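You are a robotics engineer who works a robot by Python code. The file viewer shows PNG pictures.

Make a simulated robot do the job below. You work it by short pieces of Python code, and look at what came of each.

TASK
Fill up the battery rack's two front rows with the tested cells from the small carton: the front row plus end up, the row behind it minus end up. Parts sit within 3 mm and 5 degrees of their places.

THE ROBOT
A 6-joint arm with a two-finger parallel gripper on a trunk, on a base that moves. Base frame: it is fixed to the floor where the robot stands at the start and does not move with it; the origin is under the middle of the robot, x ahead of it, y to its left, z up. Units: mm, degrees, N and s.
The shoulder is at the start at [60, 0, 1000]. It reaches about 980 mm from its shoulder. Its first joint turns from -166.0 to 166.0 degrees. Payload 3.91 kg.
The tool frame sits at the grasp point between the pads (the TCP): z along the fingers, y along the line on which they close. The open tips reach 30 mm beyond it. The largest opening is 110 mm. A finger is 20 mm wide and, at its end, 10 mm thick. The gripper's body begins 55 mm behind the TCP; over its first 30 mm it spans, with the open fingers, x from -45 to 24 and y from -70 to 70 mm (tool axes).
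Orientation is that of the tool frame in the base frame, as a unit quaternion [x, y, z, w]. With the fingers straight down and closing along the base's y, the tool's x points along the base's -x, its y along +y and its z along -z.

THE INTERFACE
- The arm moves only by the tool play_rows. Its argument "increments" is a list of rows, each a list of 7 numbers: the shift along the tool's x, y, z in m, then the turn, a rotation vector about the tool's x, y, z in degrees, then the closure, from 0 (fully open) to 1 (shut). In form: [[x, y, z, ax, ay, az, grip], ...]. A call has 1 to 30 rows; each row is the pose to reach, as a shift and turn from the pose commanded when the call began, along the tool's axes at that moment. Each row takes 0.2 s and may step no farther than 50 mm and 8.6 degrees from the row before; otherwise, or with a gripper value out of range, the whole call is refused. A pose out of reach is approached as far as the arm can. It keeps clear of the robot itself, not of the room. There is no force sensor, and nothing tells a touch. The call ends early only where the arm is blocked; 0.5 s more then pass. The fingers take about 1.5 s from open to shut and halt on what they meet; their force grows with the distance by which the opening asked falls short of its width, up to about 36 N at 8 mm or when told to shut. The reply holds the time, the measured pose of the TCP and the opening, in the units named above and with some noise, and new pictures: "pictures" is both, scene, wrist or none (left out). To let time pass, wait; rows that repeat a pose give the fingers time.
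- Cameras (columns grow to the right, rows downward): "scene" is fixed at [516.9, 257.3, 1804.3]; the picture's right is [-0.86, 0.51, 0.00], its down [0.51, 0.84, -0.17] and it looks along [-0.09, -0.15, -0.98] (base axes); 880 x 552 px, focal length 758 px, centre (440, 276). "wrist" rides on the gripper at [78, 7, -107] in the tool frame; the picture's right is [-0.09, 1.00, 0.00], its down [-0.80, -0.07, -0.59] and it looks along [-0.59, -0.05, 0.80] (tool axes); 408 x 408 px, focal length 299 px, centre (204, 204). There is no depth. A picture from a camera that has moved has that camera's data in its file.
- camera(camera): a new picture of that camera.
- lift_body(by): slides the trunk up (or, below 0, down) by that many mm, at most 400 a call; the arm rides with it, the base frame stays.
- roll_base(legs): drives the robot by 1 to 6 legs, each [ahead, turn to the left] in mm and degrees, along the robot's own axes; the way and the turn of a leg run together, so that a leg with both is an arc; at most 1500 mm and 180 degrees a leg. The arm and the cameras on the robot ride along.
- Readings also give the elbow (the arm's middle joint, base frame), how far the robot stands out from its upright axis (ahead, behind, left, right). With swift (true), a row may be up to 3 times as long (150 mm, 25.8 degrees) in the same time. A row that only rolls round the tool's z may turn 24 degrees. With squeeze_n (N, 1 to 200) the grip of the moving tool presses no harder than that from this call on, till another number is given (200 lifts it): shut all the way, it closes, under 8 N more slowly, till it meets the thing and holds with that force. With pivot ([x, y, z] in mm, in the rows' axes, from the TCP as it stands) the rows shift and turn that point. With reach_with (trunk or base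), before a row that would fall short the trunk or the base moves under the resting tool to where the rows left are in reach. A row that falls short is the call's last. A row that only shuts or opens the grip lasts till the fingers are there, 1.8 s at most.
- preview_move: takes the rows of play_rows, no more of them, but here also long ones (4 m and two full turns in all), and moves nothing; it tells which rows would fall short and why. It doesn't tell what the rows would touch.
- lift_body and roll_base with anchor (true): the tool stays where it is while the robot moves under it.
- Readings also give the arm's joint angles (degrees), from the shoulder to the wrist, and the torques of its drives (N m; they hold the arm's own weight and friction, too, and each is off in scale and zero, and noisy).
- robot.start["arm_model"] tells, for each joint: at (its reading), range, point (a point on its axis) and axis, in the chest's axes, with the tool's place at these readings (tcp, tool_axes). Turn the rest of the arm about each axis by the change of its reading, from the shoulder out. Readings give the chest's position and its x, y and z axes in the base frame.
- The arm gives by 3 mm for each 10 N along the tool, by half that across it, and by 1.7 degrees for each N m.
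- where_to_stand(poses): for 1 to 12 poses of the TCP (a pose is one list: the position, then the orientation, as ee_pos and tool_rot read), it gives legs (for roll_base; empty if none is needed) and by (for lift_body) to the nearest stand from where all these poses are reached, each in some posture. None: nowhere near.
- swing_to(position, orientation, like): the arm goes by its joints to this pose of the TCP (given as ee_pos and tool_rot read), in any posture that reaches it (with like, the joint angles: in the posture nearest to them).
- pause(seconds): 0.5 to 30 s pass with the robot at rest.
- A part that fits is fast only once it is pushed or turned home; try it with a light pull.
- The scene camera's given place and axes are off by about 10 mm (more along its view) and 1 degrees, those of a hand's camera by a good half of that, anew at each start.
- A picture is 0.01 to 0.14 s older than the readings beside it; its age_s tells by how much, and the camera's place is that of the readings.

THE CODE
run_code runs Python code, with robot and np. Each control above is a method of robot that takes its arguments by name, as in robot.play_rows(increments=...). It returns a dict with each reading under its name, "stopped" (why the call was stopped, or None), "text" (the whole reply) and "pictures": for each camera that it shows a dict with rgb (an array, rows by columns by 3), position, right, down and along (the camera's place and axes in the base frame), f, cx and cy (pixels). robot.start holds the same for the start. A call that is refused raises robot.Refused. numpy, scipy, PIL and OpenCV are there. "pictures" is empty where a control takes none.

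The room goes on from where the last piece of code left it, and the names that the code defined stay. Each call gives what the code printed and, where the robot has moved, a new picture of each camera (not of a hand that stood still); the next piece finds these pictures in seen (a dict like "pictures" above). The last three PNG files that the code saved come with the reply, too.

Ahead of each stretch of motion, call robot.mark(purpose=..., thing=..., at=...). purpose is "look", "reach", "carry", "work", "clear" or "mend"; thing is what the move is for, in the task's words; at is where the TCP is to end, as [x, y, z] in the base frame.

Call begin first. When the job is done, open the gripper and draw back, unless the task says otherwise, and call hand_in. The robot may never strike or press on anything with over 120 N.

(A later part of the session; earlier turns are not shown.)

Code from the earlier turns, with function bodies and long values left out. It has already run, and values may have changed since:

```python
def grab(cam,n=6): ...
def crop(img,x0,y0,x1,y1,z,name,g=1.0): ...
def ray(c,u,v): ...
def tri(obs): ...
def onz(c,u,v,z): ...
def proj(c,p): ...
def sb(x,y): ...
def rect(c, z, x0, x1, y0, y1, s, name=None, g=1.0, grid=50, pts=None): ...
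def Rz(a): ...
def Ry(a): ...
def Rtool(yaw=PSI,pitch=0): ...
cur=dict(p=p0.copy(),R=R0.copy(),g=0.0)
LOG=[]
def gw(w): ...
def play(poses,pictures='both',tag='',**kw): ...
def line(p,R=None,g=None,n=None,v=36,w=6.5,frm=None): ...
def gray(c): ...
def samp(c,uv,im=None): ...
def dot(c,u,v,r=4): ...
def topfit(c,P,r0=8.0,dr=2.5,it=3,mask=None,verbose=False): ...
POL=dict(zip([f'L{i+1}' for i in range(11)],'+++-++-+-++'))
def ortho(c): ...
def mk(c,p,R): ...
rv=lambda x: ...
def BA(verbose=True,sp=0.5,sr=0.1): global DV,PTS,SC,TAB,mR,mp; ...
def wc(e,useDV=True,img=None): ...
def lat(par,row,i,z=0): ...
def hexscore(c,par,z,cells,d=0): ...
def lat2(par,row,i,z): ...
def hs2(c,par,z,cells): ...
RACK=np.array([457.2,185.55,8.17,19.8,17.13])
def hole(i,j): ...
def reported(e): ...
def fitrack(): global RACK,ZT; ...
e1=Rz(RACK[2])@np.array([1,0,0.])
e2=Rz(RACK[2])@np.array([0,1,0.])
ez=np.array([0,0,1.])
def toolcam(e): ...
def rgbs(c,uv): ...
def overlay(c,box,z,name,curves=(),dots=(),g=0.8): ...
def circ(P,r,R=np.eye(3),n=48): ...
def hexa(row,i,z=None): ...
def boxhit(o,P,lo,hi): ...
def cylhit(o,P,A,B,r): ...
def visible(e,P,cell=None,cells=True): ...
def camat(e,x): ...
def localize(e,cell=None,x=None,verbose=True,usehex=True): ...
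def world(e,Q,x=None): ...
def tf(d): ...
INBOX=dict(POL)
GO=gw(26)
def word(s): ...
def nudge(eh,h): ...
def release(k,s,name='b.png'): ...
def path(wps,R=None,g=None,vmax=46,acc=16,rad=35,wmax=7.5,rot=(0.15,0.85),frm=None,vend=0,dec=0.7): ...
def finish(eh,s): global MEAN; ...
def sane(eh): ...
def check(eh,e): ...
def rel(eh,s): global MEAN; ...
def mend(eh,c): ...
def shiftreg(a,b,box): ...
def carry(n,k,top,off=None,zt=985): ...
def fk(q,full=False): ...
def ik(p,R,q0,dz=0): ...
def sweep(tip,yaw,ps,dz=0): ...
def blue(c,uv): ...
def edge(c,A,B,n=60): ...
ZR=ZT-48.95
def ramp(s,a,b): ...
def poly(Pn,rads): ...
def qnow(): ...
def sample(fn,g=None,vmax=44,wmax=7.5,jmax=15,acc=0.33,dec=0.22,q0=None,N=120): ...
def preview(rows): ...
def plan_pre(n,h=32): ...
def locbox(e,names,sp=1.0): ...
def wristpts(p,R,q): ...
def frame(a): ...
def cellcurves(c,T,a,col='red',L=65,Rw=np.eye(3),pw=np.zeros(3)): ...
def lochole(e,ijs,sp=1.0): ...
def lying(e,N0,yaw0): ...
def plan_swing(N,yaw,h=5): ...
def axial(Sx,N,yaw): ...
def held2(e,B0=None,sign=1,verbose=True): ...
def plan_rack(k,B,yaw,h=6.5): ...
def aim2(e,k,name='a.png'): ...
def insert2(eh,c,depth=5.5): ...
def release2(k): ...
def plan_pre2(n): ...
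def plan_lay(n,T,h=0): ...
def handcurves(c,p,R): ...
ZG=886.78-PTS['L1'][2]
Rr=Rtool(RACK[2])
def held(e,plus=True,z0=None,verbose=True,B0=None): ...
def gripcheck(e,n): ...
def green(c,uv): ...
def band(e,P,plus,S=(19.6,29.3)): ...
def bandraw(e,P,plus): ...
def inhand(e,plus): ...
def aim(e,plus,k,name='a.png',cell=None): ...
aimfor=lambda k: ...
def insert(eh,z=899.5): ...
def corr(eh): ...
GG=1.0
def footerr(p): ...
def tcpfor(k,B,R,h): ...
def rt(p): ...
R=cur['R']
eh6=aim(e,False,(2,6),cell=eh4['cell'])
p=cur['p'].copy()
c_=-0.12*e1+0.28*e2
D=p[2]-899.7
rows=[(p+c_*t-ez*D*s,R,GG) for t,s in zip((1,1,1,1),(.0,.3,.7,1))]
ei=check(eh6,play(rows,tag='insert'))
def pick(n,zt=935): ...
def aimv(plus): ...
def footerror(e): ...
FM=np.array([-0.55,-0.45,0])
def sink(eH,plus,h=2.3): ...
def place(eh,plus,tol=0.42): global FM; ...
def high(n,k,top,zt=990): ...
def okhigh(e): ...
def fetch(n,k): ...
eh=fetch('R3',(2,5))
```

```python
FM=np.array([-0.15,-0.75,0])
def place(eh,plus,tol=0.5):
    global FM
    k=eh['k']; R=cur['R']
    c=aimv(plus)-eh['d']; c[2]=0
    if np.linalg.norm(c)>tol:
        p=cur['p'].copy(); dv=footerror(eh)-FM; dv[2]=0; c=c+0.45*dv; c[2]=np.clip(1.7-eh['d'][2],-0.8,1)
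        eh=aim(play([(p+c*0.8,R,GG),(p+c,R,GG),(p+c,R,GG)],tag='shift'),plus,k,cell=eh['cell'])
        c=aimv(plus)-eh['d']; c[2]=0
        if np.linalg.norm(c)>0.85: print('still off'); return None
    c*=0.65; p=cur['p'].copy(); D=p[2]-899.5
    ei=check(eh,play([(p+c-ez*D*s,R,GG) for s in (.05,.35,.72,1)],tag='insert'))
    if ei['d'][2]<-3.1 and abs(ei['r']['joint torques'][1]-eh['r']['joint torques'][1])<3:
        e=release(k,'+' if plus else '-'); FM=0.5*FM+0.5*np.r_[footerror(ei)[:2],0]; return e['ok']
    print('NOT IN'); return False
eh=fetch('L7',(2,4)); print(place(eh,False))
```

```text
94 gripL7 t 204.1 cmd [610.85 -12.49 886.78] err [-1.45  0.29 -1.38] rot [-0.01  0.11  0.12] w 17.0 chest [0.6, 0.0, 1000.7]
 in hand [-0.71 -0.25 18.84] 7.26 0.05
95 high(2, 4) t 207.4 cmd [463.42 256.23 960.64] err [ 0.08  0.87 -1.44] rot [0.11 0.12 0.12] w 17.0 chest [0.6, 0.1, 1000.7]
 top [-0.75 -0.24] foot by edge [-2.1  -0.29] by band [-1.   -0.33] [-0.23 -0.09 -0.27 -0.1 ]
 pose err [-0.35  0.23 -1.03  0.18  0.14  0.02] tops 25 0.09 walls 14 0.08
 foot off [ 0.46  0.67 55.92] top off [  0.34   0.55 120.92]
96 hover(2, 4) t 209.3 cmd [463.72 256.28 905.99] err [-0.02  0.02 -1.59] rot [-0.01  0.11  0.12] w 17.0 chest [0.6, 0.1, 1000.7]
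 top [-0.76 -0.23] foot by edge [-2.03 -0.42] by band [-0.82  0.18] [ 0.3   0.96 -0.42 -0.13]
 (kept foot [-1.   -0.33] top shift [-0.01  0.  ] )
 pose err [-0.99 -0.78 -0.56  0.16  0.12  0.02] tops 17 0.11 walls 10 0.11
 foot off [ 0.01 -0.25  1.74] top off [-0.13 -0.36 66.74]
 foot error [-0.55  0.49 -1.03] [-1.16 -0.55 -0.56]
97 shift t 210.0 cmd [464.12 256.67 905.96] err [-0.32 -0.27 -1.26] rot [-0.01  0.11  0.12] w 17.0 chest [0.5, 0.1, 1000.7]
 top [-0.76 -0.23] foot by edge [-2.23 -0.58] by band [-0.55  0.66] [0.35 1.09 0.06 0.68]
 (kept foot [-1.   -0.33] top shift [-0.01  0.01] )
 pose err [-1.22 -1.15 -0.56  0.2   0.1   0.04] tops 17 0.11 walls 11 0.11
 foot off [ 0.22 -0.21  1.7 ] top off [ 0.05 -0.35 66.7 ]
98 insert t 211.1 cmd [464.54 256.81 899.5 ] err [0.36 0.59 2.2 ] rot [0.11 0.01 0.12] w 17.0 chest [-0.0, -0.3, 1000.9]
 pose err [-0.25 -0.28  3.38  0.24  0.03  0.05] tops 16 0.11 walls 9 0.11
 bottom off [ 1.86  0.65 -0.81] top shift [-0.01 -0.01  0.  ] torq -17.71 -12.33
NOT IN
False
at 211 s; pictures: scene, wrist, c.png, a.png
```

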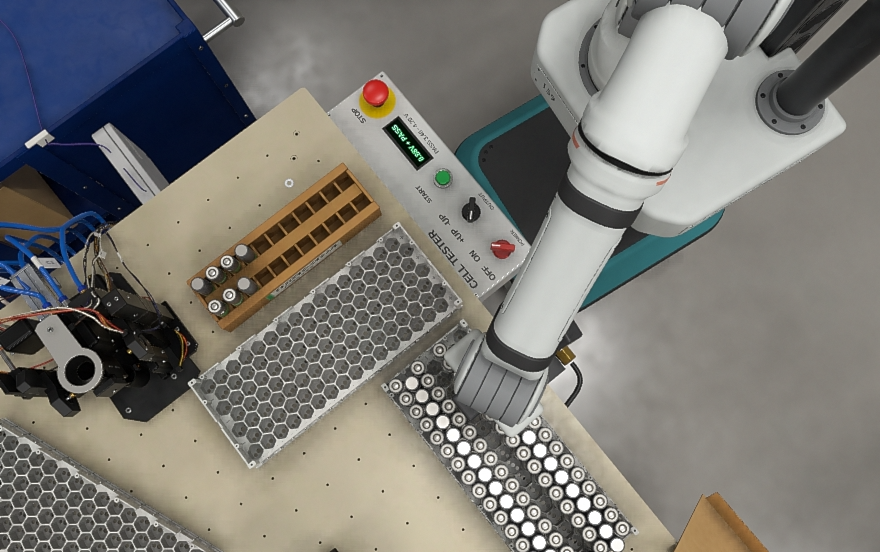

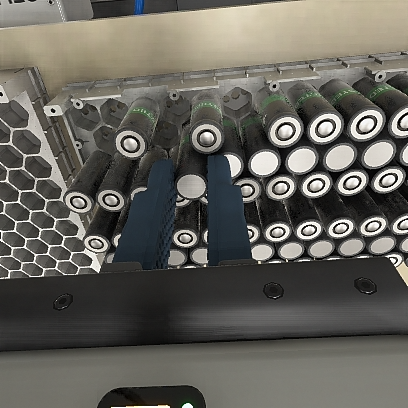

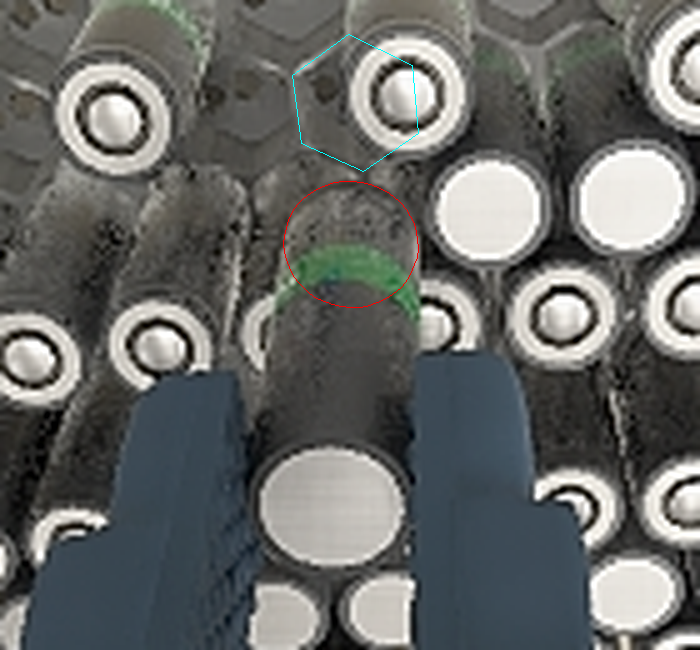

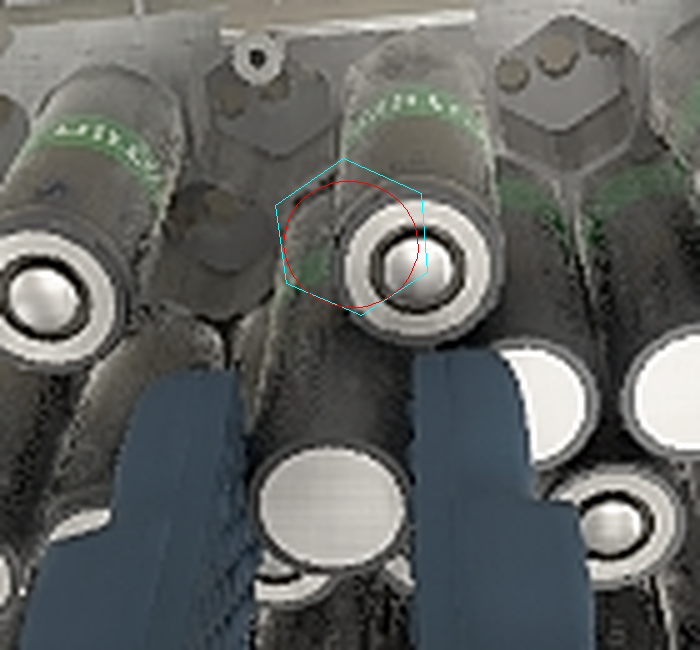

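```python
def slide(ei,plus):
    c=aimv(plus)-ei['d']; c[2]=0; p=cur['p'].copy(); R=cur['R']; up=ei['d'][2]+4.2
    robot.mark(purpose='mend',thing='cell caught on the pocket rim',at=list(map(float,p+c)))
    rows=[(p+ez*(up-0.3)+c*0.3,R,GG),(p+ez*up+c*0.8,R,GG),(p+ez*(up-0.5)+c*0.95,R,GG),(p+ez*up*0.45+c*0.95,R,GG),(p+c*0.9,R,GG)]
    e=check(ei,play(rows,tag='slide'))
    if e['d'][2]<-3.1: return release(ei['k'],'+' if plus else '-')['ok']
    print('NOT IN'); return False
print(slide(LOG[-1],False))
```

```text
99 slide t 212.4 cmd [463.78 256.04 899.5 ] err [ 0.62 -0.64 -0.5 ] rot [0.11 0.12 0.12] w 17.0 chest [0.5, 0.0, 1000.8]
 pose err [ 0.   -0.66 -0.19  0.23  0.12  0.04] tops 16 0.12 walls 10 0.13
 bottom off [ 1.05 -0.42 -4.39] top shift [-0.01  0.01  0.  ] torq -12.33 -16.64
100 open t 213.2 cmd [463.78 256.04 899.5 ] err [ 0.62 -0.74 -0.5 ] rot [0.   0.   0.12] w 25.9 chest [0.5, 0.0, 1000.7]
 pose err [-0.05 -0.71 -0.18  0.18  0.01  0.02] tops 16 0.12 walls 9 0.12
 seated [ 0.2  -0.13  0.  ] 7.23 0.05
True
at 213 s; pictures: scene, wrist, b.png
```

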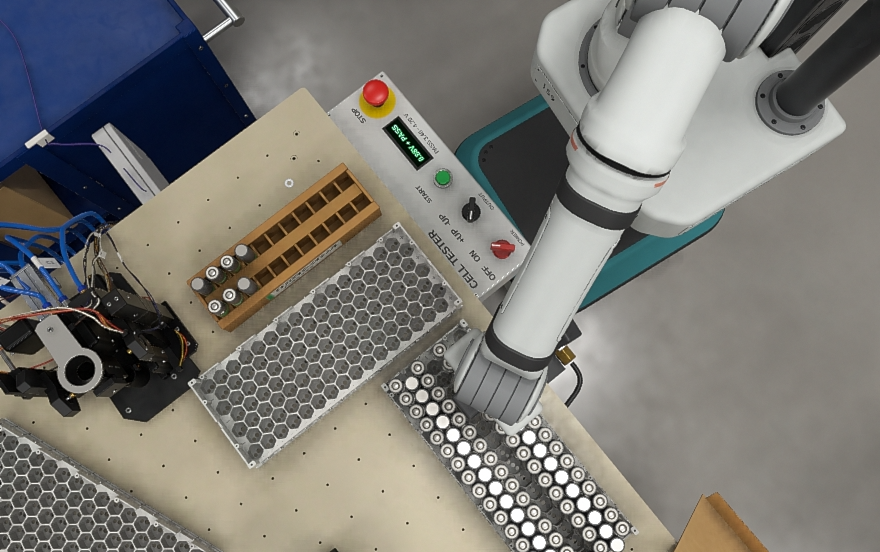

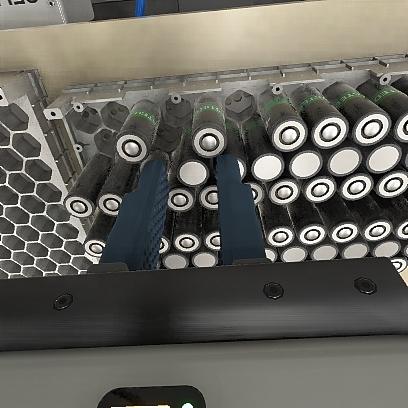

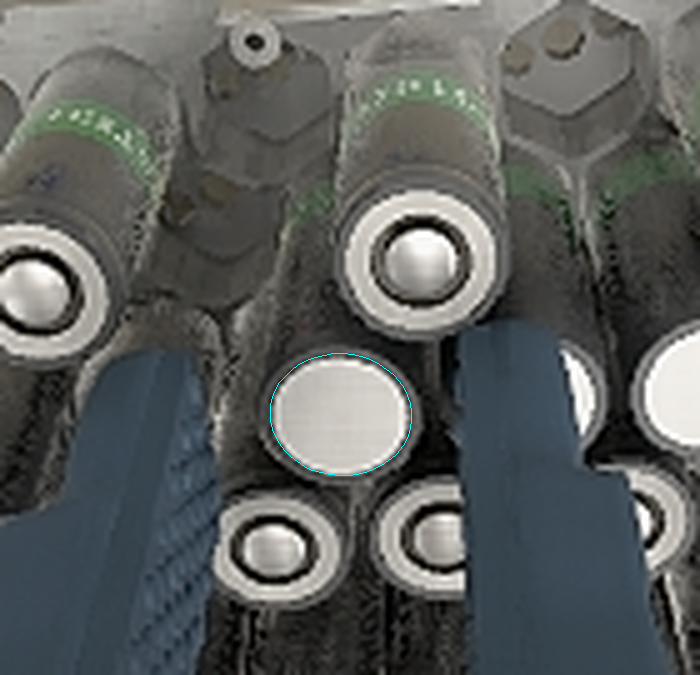

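```python
FM=np.array([-0.2,-0.45,0])
def predicted(e,kr,kt):
    er,et=rt(e['p']); dv=footerror(e)-FM; return e['d']-(1-kr)*(dv@er)*er-(1-kt)*(dv@et)*et
def sink(eH,plus,h=5.5):
    k=eH['k']; c=aimv(plus)-predicted(eH,0.1,0.25); c[2]=0; p=cur['p'].copy(); z=ZR+h+ZG+65; D=p[2]-z
    rows=[(p+c*t-ez*D*s,Rr,cur['g']) for t,s in zip((.8,1,1,1,1,1,1),(.04,.18,.41,.65,.84,.955,1))]
    e=aim(play(rows,tag=f'hover{k}'),plus,k,cell=eH['cell']); print(' foot error',footerror(eH),footerror(e)); return e
def place(eh,plus):
    global FM
    k=eh['k']; R=cur['R']; c=aimv(plus)-predicted(eh,0.25,0.35); c[2]=0; p=cur['p'].copy(); D=p[2]-899.5; print(' corr',tf(c))
    ei=check(eh,play([(p+c-ez*D*s,R,GG) for s in (.1,.32,.56,.8,1)],tag='insert'))
    if ei['d'][2]<-3.1 and abs(ei['r']['joint torques'][1]-eh['r']['joint torques'][1])<3:
        e=release(k,'+' if plus else '-'); FM=0.7*FM+0.3*np.r_[footerror(ei)[:2],0]; return e['ok']
    print('NOT IN'); return False
eh=fetch('R8',(2,3)); print(place(eh,False))
```

```text
101 gripR8 t 216.8 cmd [637.8  -44.93 886.78] err [ 0.5  -2.17 -1.08] rot [0.11 0.12 0.12] w 16.8 chest [0.6, 0.1, 1000.8]
 in hand [ 0.   -0.05 18.84] 7.24 0.05
102 high(2, 3) t 220.2 cmd [466.94 236.41 960.64] err [-0.14  0.69 -0.54] rot [-0.01  0.11  0.12] w 16.7 chest [0.6, 0.1, 1000.7]
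 top [-0.07 -0.14] foot by edge [-1.63 -0.25] by band [-0.55 -0.42] [-0.44 -0.36 -0.53 -0.21]
 pose err [-0.39 -0.74 -0.97  0.2   0.15  0.02] tops 23 0.08 walls 12 0.07
 foot off [ 0.55 -0.64 55.98] top off [  0.2   -0.6  120.98]
103 hover(2, 3) t 222.1 cmd [466.86 236.99 909.19] err [-1.26 -0.39 -0.09] rot [0.11 0.12 0.12] w 16.7 chest [0.5, 0.0, 1000.7]
 top [-0.06 -0.14] foot by edge [-1.5  -0.77] by band [-0.52 -0.72] [-0.39 -0.7  -0.53 -0.46]
 (kept foot [-0.55 -0.42] top shift [ 0.01 -0.  ] )
 pose err [-0.76 -0.96  0.07  0.3   0.09  0.07] tops 16 0.1 walls 12 0.05
 foot off [ 0.25 -0.09  5.57] top off [-0.18 -0.15 70.57]
 foot error [-0.61 -0.45 -0.97] [-0.9  -0.52  0.06]
 corr [0.13 0.   0.  ]
104 insert t 223.3 cmd [466.99 237.01 899.5 ] err [0.61 0.09 0.  ] rot [-0.01  0.11  0.12] w 16.7 chest [0.5, 0.0, 1000.7]
 pose err [-0.29 -0.62  0.6   0.12  0.09  0.04] tops 14 0.1 walls 10 0.05
 bottom off [ 0.87 -0.07 -3.6 ] top shift [0.01 0.01 0.  ] torq -16.75 -17.17
105 open t 223.8 cmd [466.99 237.01 899.5 ] err [ 0.71  0.09 -0.3 ] rot [-0.01  0.11  0.12] w 25.8 chest [0.5, 0.0, 1000.8]
 pose err [-0.24 -0.67  0.01  0.19  0.06 -0.01] tops 14 0.1 walls 9 0.05
 seated [0.18 0.04 0.  ] 7.22 0.05
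True
at 224 s; pictures: scene, wrist, c.png, a.png, b.png
```

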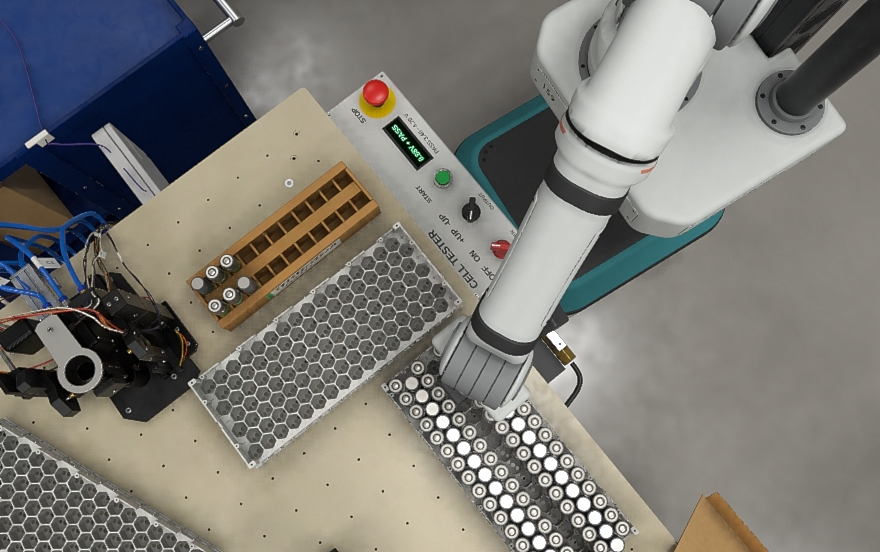

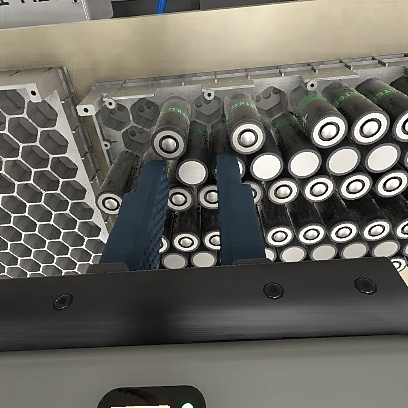

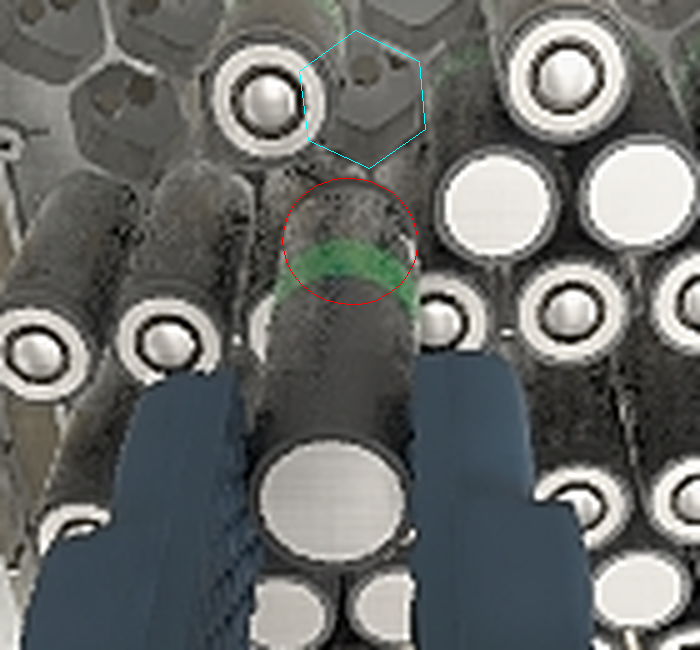

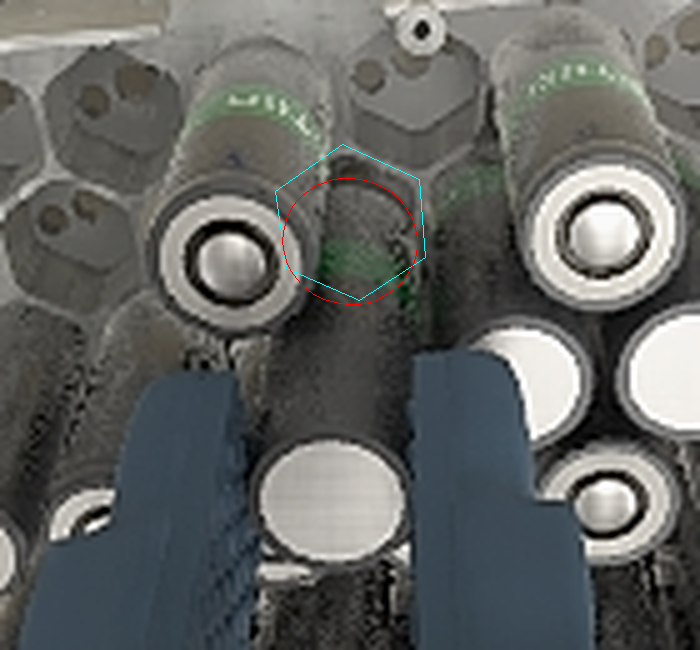

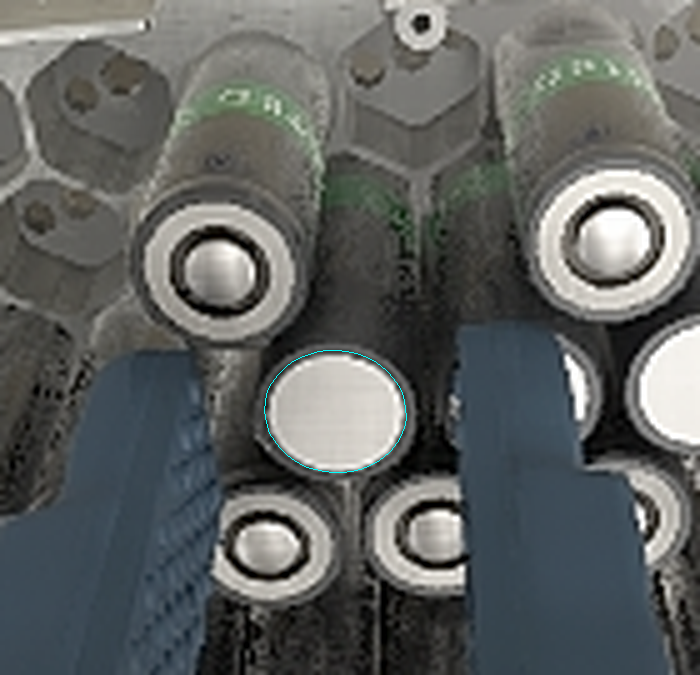

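```python
print(INBOX, {n:PTS[n] for n in INBOX})
S,_=grab('scene',6); c=mk(S,SC['position'],ortho(SC))
for n in INBOX:
    print(n, np.round(PTS[n],2), topfit(c,PTS[n],7.6,2))
```

```text
{'L9': '-', 'L10': '+', 'L11': '+', 'R9': '+', 'R10': '+', 'R11': '-'} {'L9': array([655.41,  -6.58, 867.94]), 'L10': array([677.7 ,  -3.56, 867.94]), 'L11': array([699.81,  -0.38, 867.94]), 'R9': array([660.13, -41.91, 867.94]), 'R10': array([682.56, -39.06, 867.94]), 'R11': array([704.76, -36.16, 867.94])}
L9 [655.41  -6.58 867.94] (array([654.96,  -7.84, 867.94]), np.float64(7.371024057678278), np.float64(0.13524457569554826))
L10 [677.7   -3.56 867.94] (array([677.21,  -4.68, 867.94]), np.float64(7.679908463330276), np.float64(0.12202471651826396))
L11 [699.81  -0.38 867.94] (array([699.3 ,  -1.25, 867.94]), np.float64(7.672849314179259), np.float64(0.14354292463174723))
R9 [660.13 -41.91 867.94] (array([660.06, -43.24, 867.94]), np.float64(7.68771581304196), np.float64(0.1374670389504793))
R10 [682.56 -39.06 867.94] (array([682.23, -40.14, 867.94]), np.float64(7.676105339776844), np.float64(0.10134275213088673))
R11 [704.76 -36.16 867.94] (array([704.51, -36.97, 867.94]), np.float64(7.251864438372978), np.float64(0.14486407607388596))
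at 224 s; pictures: none, as the robot has not moved
```

```python
S,_=grab('scene',8); c=mk(S,SC['position'],ortho(SC))
for n in INBOX:
    t=topfit(c,PTS[n],7.6,2); print(n,np.round(t[0]-PTS[n],2),round(t[1],2))
    PTS[n]=np.array([t[0][0],t[0][1],PTS[n][2]])
for k in [(2,5),(2,9),(1,9),(1,12)]:
    P=lat(RACK,k[0],k[1],ZT); t=topfit(c,P,7.6,2); print(k,np.round(t[0]-P,2),round(t[1],2))
from PIL import Image
Image.fromarray(S.astype(np.uint8) if hasattr(S,'astype') else S['rgb']).save('scene_now.png')
```

```text
L9 [-0.45 -1.25  0.  ] 7.38
L10 [-0.48 -1.13  0.  ] 7.68
L11 [-0.51 -0.87  0.  ] 7.68
R9 [-0.07 -1.32  0.  ] 7.69
R10 [-0.33 -1.09  0.  ] 7.67
R11 [-0.24 -0.81  0.  ] 7.26
(2, 5) [ 0.29 -2.17  0.  ] 8.65
(2, 9) [ 0.38 -0.24  0.  ] 7.86
(1, 9) [ 0.58 -0.03  0.  ] 8.1
(1, 12) [ 0.43 -0.09  0.  ] 7.75
at 224 s; pictures: scene_now.png
```

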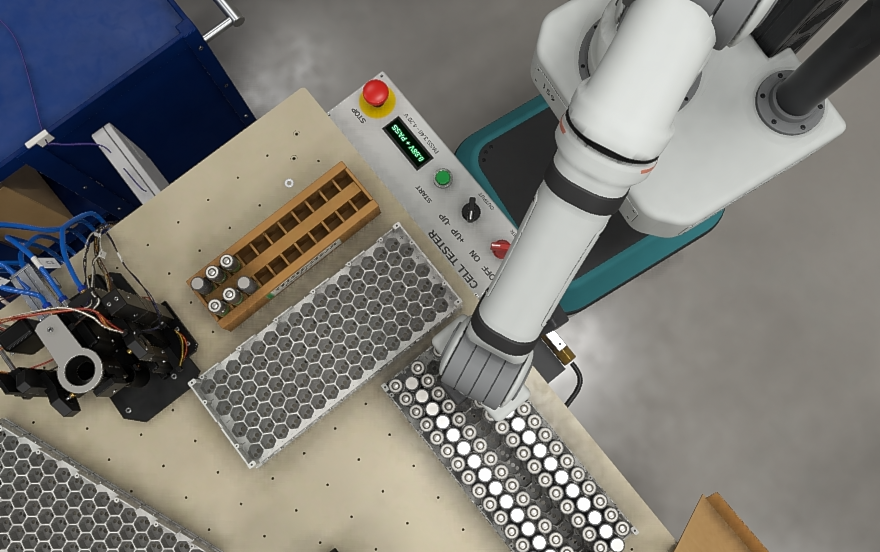

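```python
eh=fetch('L9',(2,2)); ok=place(eh,False); print(ok)
```

```text
106 gripL9 t 227.6 cmd [654.97  -7.83 886.78] err [ 0.33  0.43 -0.18] rot [-0.13  0.22  0.12] w 16.9 chest [0.6, 0.0, 1000.7]
 in hand [-0.23 -0.22 18.84] 7.24 0.05
107 high(2, 2) t 230.9 cmd [469.55 216.77 960.64] err [-0.85  1.13 -1.54] rot [-0.13  0.22  0.12] w 16.9 chest [0.5, 0.1, 1000.7]
 top [-0.26 -0.21] foot by edge [-1.76 -0.09] by band [-0.72 -0.  ] [-0.42  0.14 -0.5   0.28]
 pose err [-0.52  0.31 -0.19  0.18  0.16  0.02] tops 21 0.09 walls 12 0.08
 foot off [ 0.55  0.79 56.76] top off [  0.24   0.35 121.76]
108 hover(2, 2) t 232.9 cmd [469.66 216.72 909.19] err [ 0.04 -1.32 -0.29] rot [-0.12  0.11  0.12] w 16.9 chest [0.5, 0.0, 1000.7]
 top [-0.25 -0.21] foot by edge [-1.75 -0.06] by band [-0.29  0.92] [ 0.03  1.22 -0.11  1.04]
 (kept foot [-0.72 -0.  ] top shift [0. 0.] )
 pose err [-0.11 -1.4  -0.79  0.18  0.13  0.04] tops 15 0.09 walls 12 0.06
 foot off [ 0.86 -1.02  4.71] top off [ 0.52 -1.46 69.71]
 foot error [-0.75  0.57 -0.19] [-0.31 -1.13 -0.79]
 corr [-0.08  0.49  0.  ]
109 insert t 234.4 cmd [469.51 217.19 899.5 ] err [ 0.89 -0.09  0.2 ] rot [-0.11 -0.01  0.  ] w 16.9 chest [0.6, 0.0, 1000.7]
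 pose err [-0.52 -0.91  0.35  0.13 -0.08  0.01] tops 13 0.1 walls 9 0.05
 bottom off [ 0.75 -0.11 -3.84] top shift [0.01 0.01 0.  ] torq -17.32 -16.14
110 open t 234.9 cmd [469.51 217.19 899.5 ] err [ 1.19 -0.09 -0.2 ] rot [0. 0. 0.] w 26.0 chest [0.5, 0.0, 1000.8]
 pose err [-0.35 -0.75 -0.15  0.11 -0.04 -0.  ] tops 13 0.1 walls 9 0.05
 seated [ 0.12 -0.12  0.  ] 7.23 0.05
True
at 235 s; pictures: scene, wrist, c.png, a.png, b.png
```

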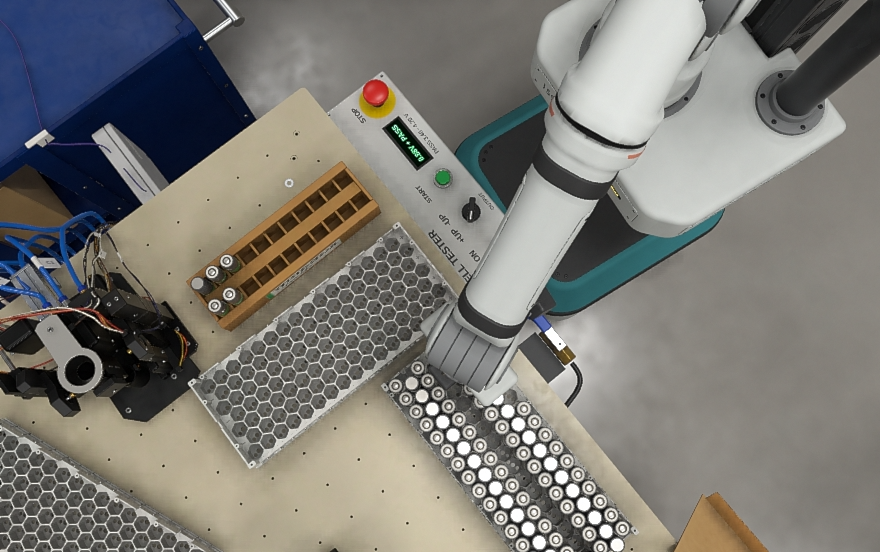

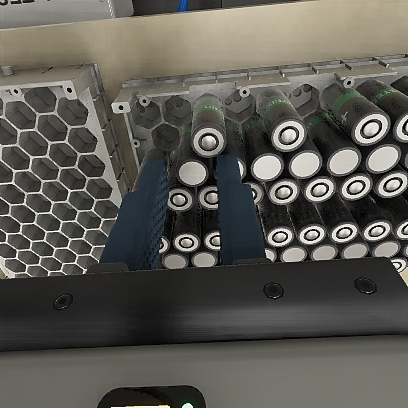

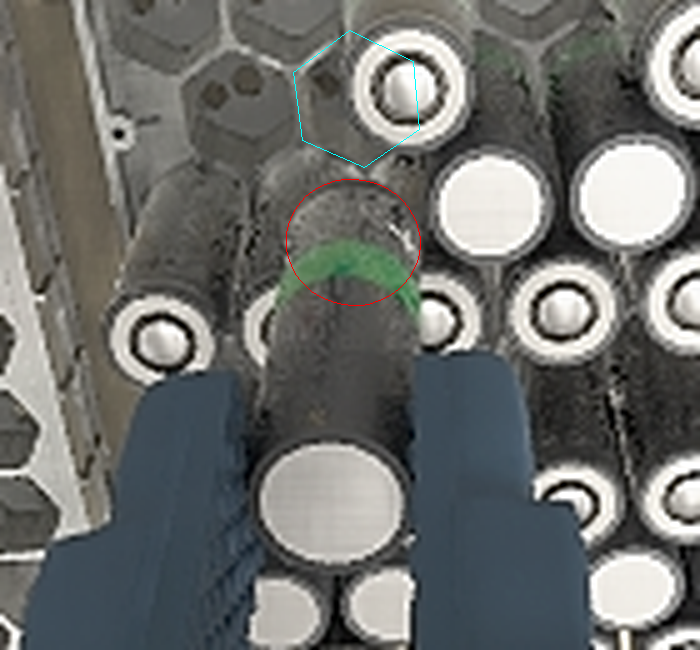

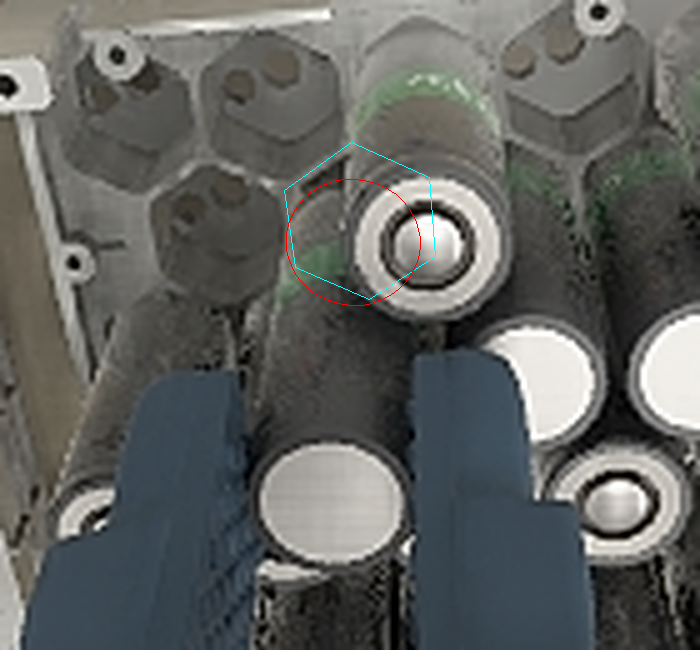

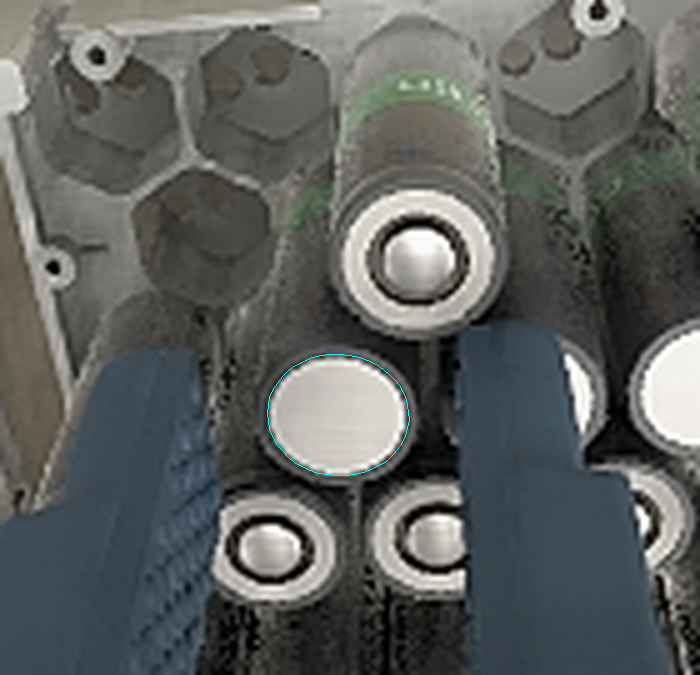

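```python
eh=fetch('R11',(2,1)); ok=place(eh,False); print(ok)
```

```text
111 gripR11 t 238.8 cmd [704.51 -36.97 886.78] err [-0.71 -0.23 -0.38] rot [-0.01  0.11  0.  ] w 16.7 chest [0.6, 0.0, 1000.7]
 in hand [-0.72 -0.19 18.84] 7.23 0.05
112 high(2, 1) t 242.3 cmd [471.86 197.17 960.64] err [-1.66  0.43 -1.74] rot [-0.01  0.11  0.  ] w 16.7 chest [0.5, 0.0, 1000.7]
 top [-0.74 -0.18] foot by edge [-2.35 -0.21] by band [-1.2  -0.11] [-0.37 -0.04 -0.55  0.18]
 pose err [-1.82 -0.71 -1.2   0.12  0.11  0.05] tops 20 0.1 walls 9 0.05
 foot off [-0.78 -0.16 55.75] top off [ -1.14  -0.38 120.75]
113 hover(2, 1) t 243.9 cmd [472.05 197.39 909.19] err [-0.35  0.61 -0.39] rot [-0.01  0.11  0.  ] w 16.7 chest [0.6, 0.0, 1000.7]
 top [-0.74 -0.18] foot by edge [-2.35 -0.29] by band [-1.25 -0.22] [-0.41 -0.13 -0.61  0.06]
 (kept foot [-1.2  -0.11] top shift [0. 0.] )
 pose err [ 0.03 -0.65 -0.06  0.13  0.09  0.04] tops 14 0.09 walls 9 0.07
 foot off [ 1.31 -0.17  5.44] top off [ 0.93 -0.4  70.44]
 foot error [-1.98 -0.53 -1.2 ] [-0.1  -0.46 -0.06]
 corr [-0.25  0.12  0.  ]
114 insert t 245.2 cmd [471.78 197.47 899.5 ] err [-0.28 -1.07 -0.2 ] rot [-0.01  0.11  0.  ] w 16.7 chest [0.5, 0.0, 1000.8]
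 pose err [ 0.06 -0.58 -0.01  0.07  0.01  0.1 ] tops 13 0.1 walls 3 0.02
 bottom off [ 1.2  -0.08 -4.2 ] top shift [-0.  0.  0.] torq -16.73 -17.01
115 open t 245.9 cmd [471.78 197.47 899.5 ] err [-0.18 -1.07 -0.2 ] rot [-0.01  0.11  0.  ] w 25.8 chest [0.5, 0.0, 1000.7]
 pose err [ 0.   -0.57 -0.2   0.08  0.02  0.03] tops 12 0.09 walls 3 0.05
 seated [0.14 0.02 0.  ] 7.23 0.05
True
at 246 s; pictures: scene, wrist, c.png, a.png, b.png
```

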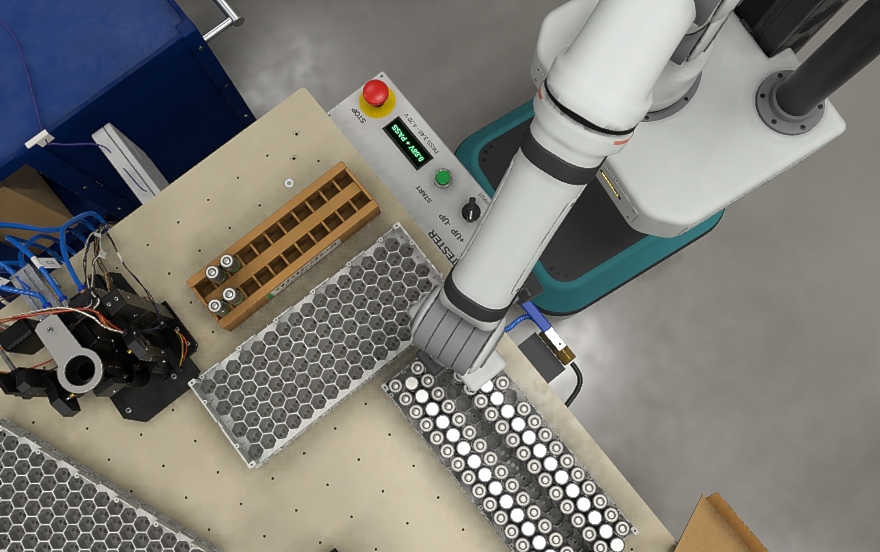

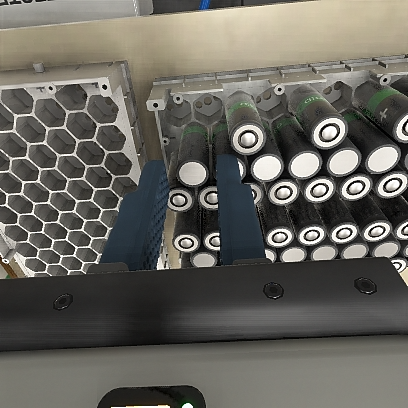

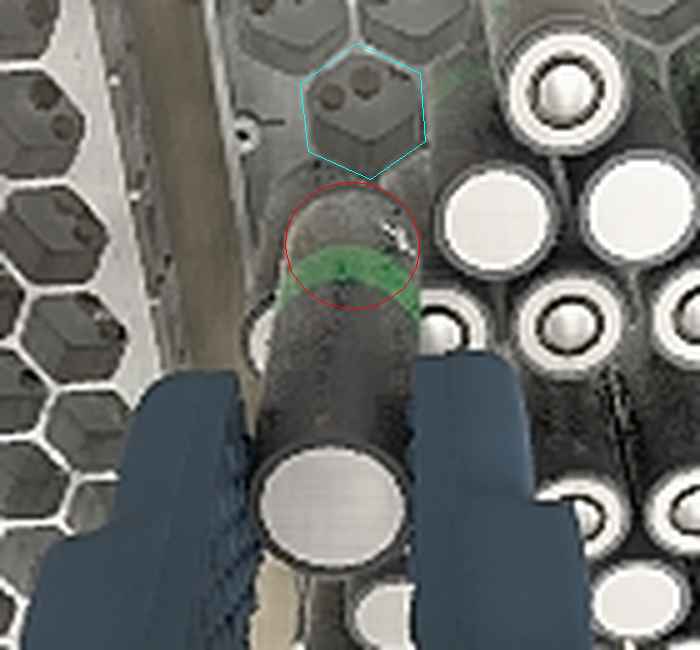

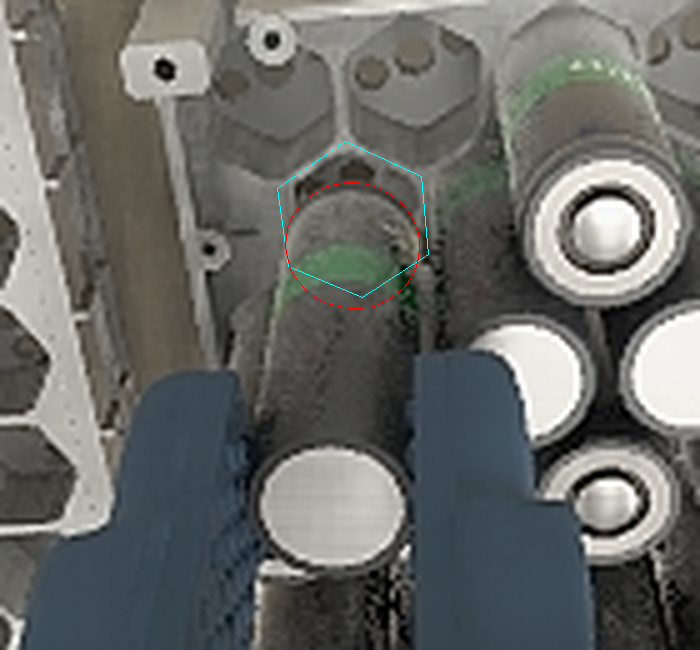

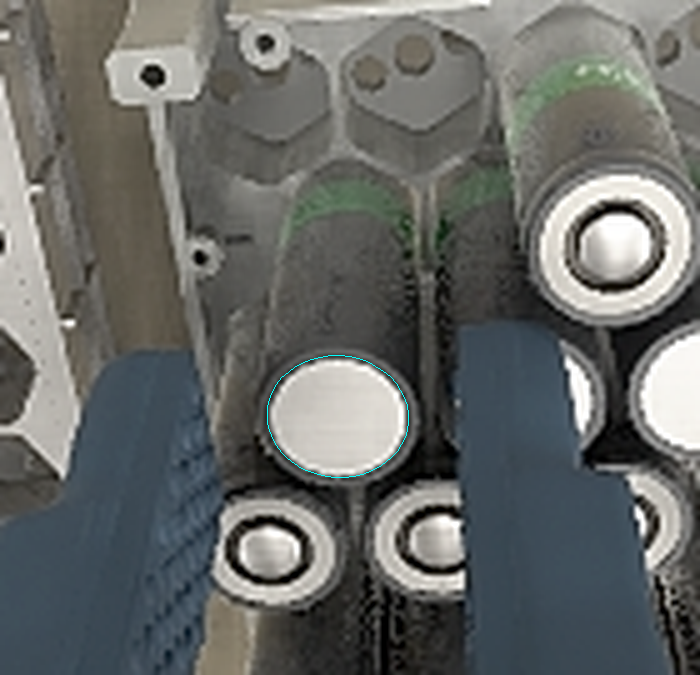

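```python
S,_=grab('scene',6); c=mk(S,SC['position'],ortho(SC))
for n in INBOX:
    t=topfit(c,PTS[n],7.6,2); print(n,np.round(t[0]-PTS[n],2),round(t[1],2))
    PTS[n]=np.array([t[0][0],t[0][1],PTS[n][2]])
eh=fetch('R9',(1,6)); ok=place(eh,True); print(ok)
```

```text
L10 [0.02 0.02 0.  ] 7.67
L11 [-0.01  0.05  0.  ] 7.64
R9 [0.01 0.02 0.  ] 7.69
R10 [-0.02  0.    0.  ] 7.66
116 gripR9 t 249.7 cmd [660.07 -43.21 886.78] err [ 0.23 -1.19 -2.58] rot [-0.02  0.23  0.  ] w 17.0 chest [0.6, 0.0, 1000.7]
 in hand [-1.09 -0.26 18.84] 7.54 0.06
117 high(1, 6) t 253.4 cmd [441.77 282.93 960.64] err [-0.17  0.07 -1.44] rot [-0.02  0.23  0.  ] w 17.0 chest [0.5, 0.0, 1000.7]
 top [-1.11 -0.21] foot by edge [-1.53  0.19] by band [-1.34  0.18] [-0.27  0.38 -0.2   0.41]
 pose err [-0.76 -0.66 -0.26  0.09  0.19  0.03] tops 29 0.1 walls 3 0.0
 foot off [-0.31  0.01 56.68] top off [ -0.47  -0.52 121.68]
118 hover(1, 6) t 255.1 cmd [442.03 282.9  909.19] err [ 0.17 -0.3  -1.79] rot [-0.02  0.23  0.  ] w 17.0 chest [0.6, 0.1, 1000.7]
 top [-1.12 -0.22] foot by edge [-1.54  0.11] by band [-1.31  0.06] [-0.29  0.38 -0.1   0.18]
 (kept foot [-1.46  0.19] top shift [-0.01 -0.01] )
 pose err [-0.58 -0.75 -0.73  0.03  0.17  0.01] tops 21 0.12 walls 3 0.02
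 foot off [ 0.12 -0.26  4.76] top off [-0.05 -0.71 69.76]
 foot error [-1.04 -0.53 -0.27] [-0.82 -0.7  -0.74]
 corr [0.05 0.08 0.  ]
119 insert t 256.4 cmd [442.07 282.99 899.5 ] err [0.03 0.71 0.1 ] rot [-0.02  0.23  0.  ] w 17.0 chest [0.6, 0.1, 1000.7]
 pose err [-0.06 -0.51  0.42  0.09  0.11 -0.01] tops 15 0.13 walls 3 0.02
 bottom off [ 0.82  0.06 -3.77] top shift [-0.02 -0.01  0.  ] torq -17.57 -17.52
120 open t 257.0 cmd [442.07 282.99 899.5 ] err [0.13 0.71 0.  ] rot [-0.01  0.11  0.  ] w 25.7 chest [0.5, 0.0, 1000.8]
 pose err [ 0.02 -0.5  -0.06  0.11  0.04  0.  ] tops 16 0.13 walls 3 0.02
 seated [0.03 0.04 0.  ] 7.51 0.1
True
at 257 s; pictures: scene, wrist, c.png, a.png, b.png
```

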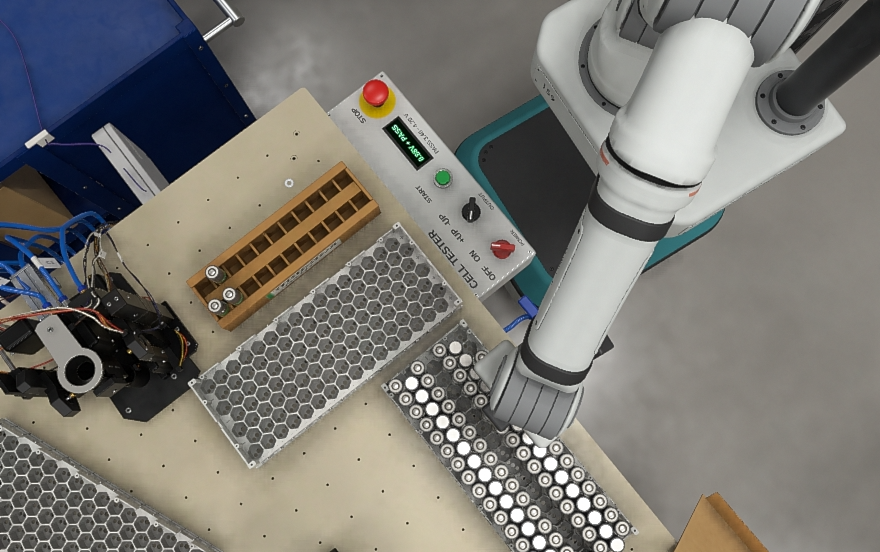

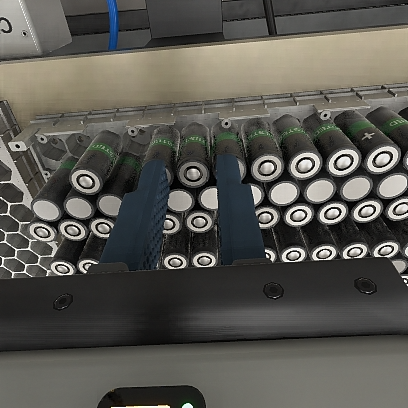

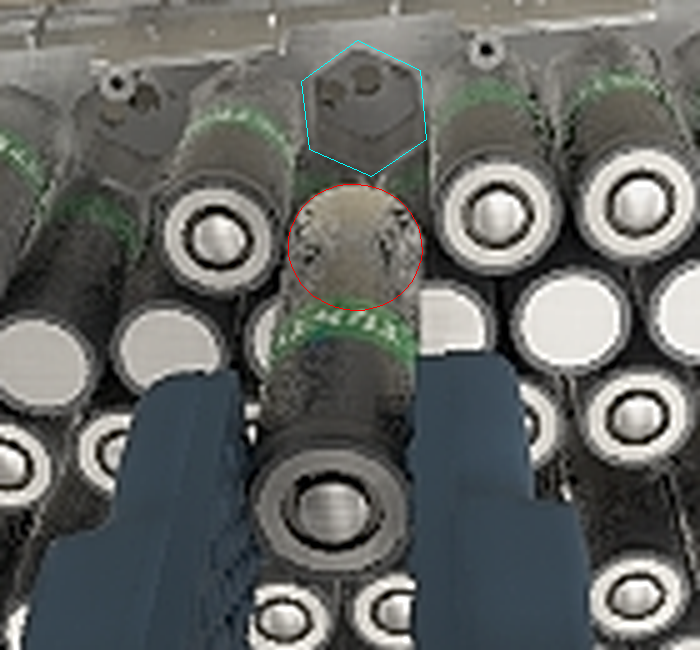

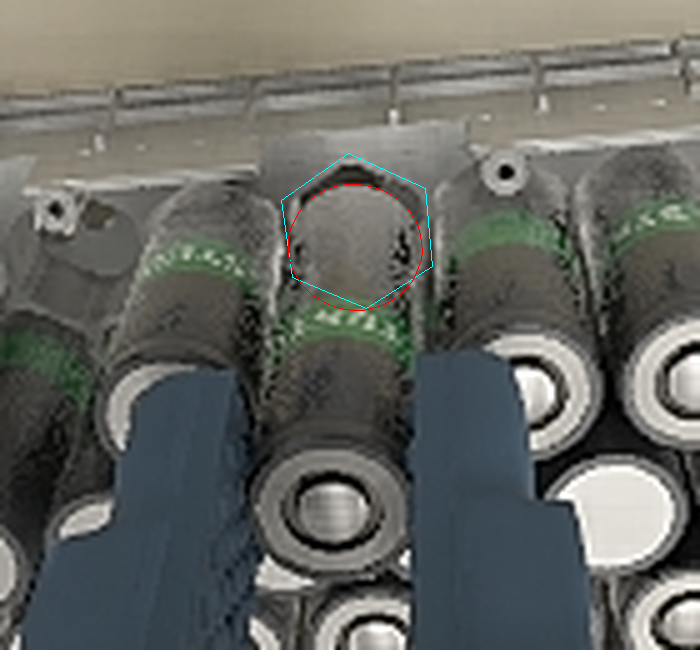

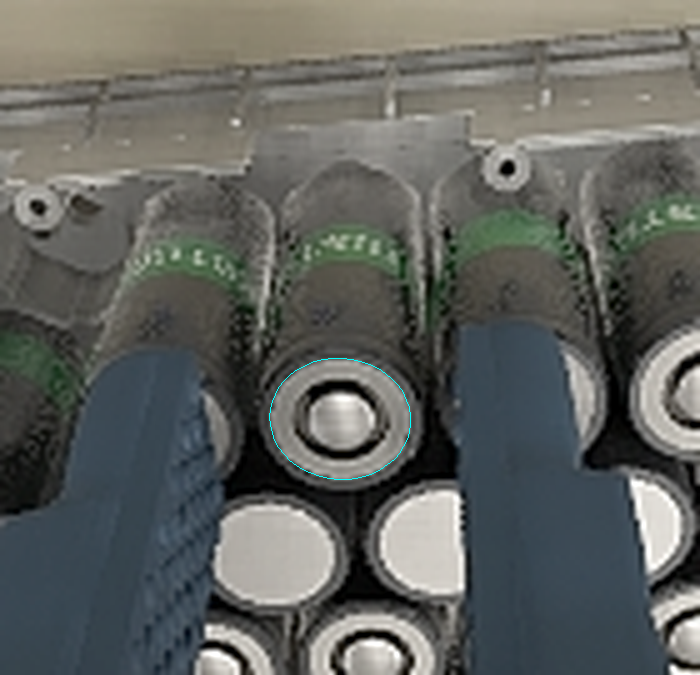

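```python
def sinkb(eH,plus,h=5.5,bias=0.35):
    k=eH['k']; c=aimv(plus)+bias*e1-predicted(eH,0.1,0.25); c[2]=0; p=cur['p'].copy(); z=ZR+h+ZG+65; D=p[2]-z
    rows=[(p+c*t-ez*D*s,Rr,cur['g']) for t,s in zip((.8,1,1,1,1,1,1,1),(.04,.18,.41,.62,.77,.88,.96,1))]
    e=aim(play(rows,tag=f'hover{k}'),plus,k,cell=eH['cell']); print(' foot error',footerror(eH),footerror(e)); return e
def fetchb(n,k):
    eg=pick(n); assert 16<eg['r']['gripper_width']<18.5
    eH=high(n,k,eg['top']); assert okhigh(eH)
    return sinkb(eH,POL[n]=='+')
eh=fetchb('R10',(1,4))
if eh['d'][2]<7.0:
    ok=place(eh,True); print(ok)
```

```text
121 gripR10 t 261.2 cmd [682.21 -40.14 886.78] err [-0.01 -2.56 -1.08] rot [0.   0.   0.12] w 16.7 chest [0.6, 0.0, 1000.7]
 in hand [-0.02 -0.26 18.84] 7.53 0.09
122 high(1, 4) t 264.7 cmd [448.37 243.82 960.64] err [0.03 0.08 0.26] rot [0.   0.   0.12] w 16.7 chest [0.6, 0.1, 1000.7]
 top [-0.03 -0.2 ] foot by edge [-0.28  0.58] by band [-0.3   0.53] [-0.13  0.54 -0.41  0.92]
 pose err [-0.04 -0.16  0.88  0.08 -0.01  0.01] tops 24 0.1 walls 3 0.02
 foot off [ 0.65  0.68 57.83] top off [  0.37  -0.17 122.83]
123 hover(1, 4) t 266.6 cmd [449.   243.47 909.19] err [ 0.7   0.03 -0.29] rot [0.   0.   0.12] w 16.7 chest [0.6, 0.1, 1000.7]
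 top [-0.02 -0.19] foot by edge [-0.31  0.39] by band [-0.39  0.5 ] [-0.2   0.42 -0.54  0.96]
 (kept foot [-0.29  0.56] top shift [0.01 0.01] )
 pose err [ 0.06 -0.86 -0.16  0.05 -0.08  0.03] tops 15 0.11 walls 3 0.02
 foot off [ 1.33 -0.52  5.35] top off [ 0.97 -1.32 70.34]
 foot error [-0.03 -0.04  0.88] [ 0.18 -0.78 -0.16]
 corr [-0.45  0.21  0.  ]
124 insert t 267.9 cmd [448.53 243.61 899.5 ] err [ 0.87  0.09 -1.3 ] rot [0.11 0.01 0.12] w 16.7 chest [0.5, 0.1, 1000.7]
 pose err [-0.21 -0.95  0.27  0.23 -0.04 -0.06] tops 10 0.12 walls 3 0.02
 bottom off [ 0.59 -0.09 -3.92] top shift [-0.    0.02  0.  ] torq -16.85 -16.53
125 open t 268.7 cmd [448.53 243.61 899.5 ] err [-0.93 -0.81 -1.2 ] rot [0.11 0.01 0.12] w 25.9 chest [0.5, 0.0, 1000.7]
 pose err [-0.57 -1.56 -0.26  0.08 -0.03  0.  ] tops 11 0.12 walls 3 0.02
 seated [ 0.01 -0.05  0.  ] 7.48 0.06
True
at 269 s; pictures: scene, wrist, c.png, a.png, b.png
```

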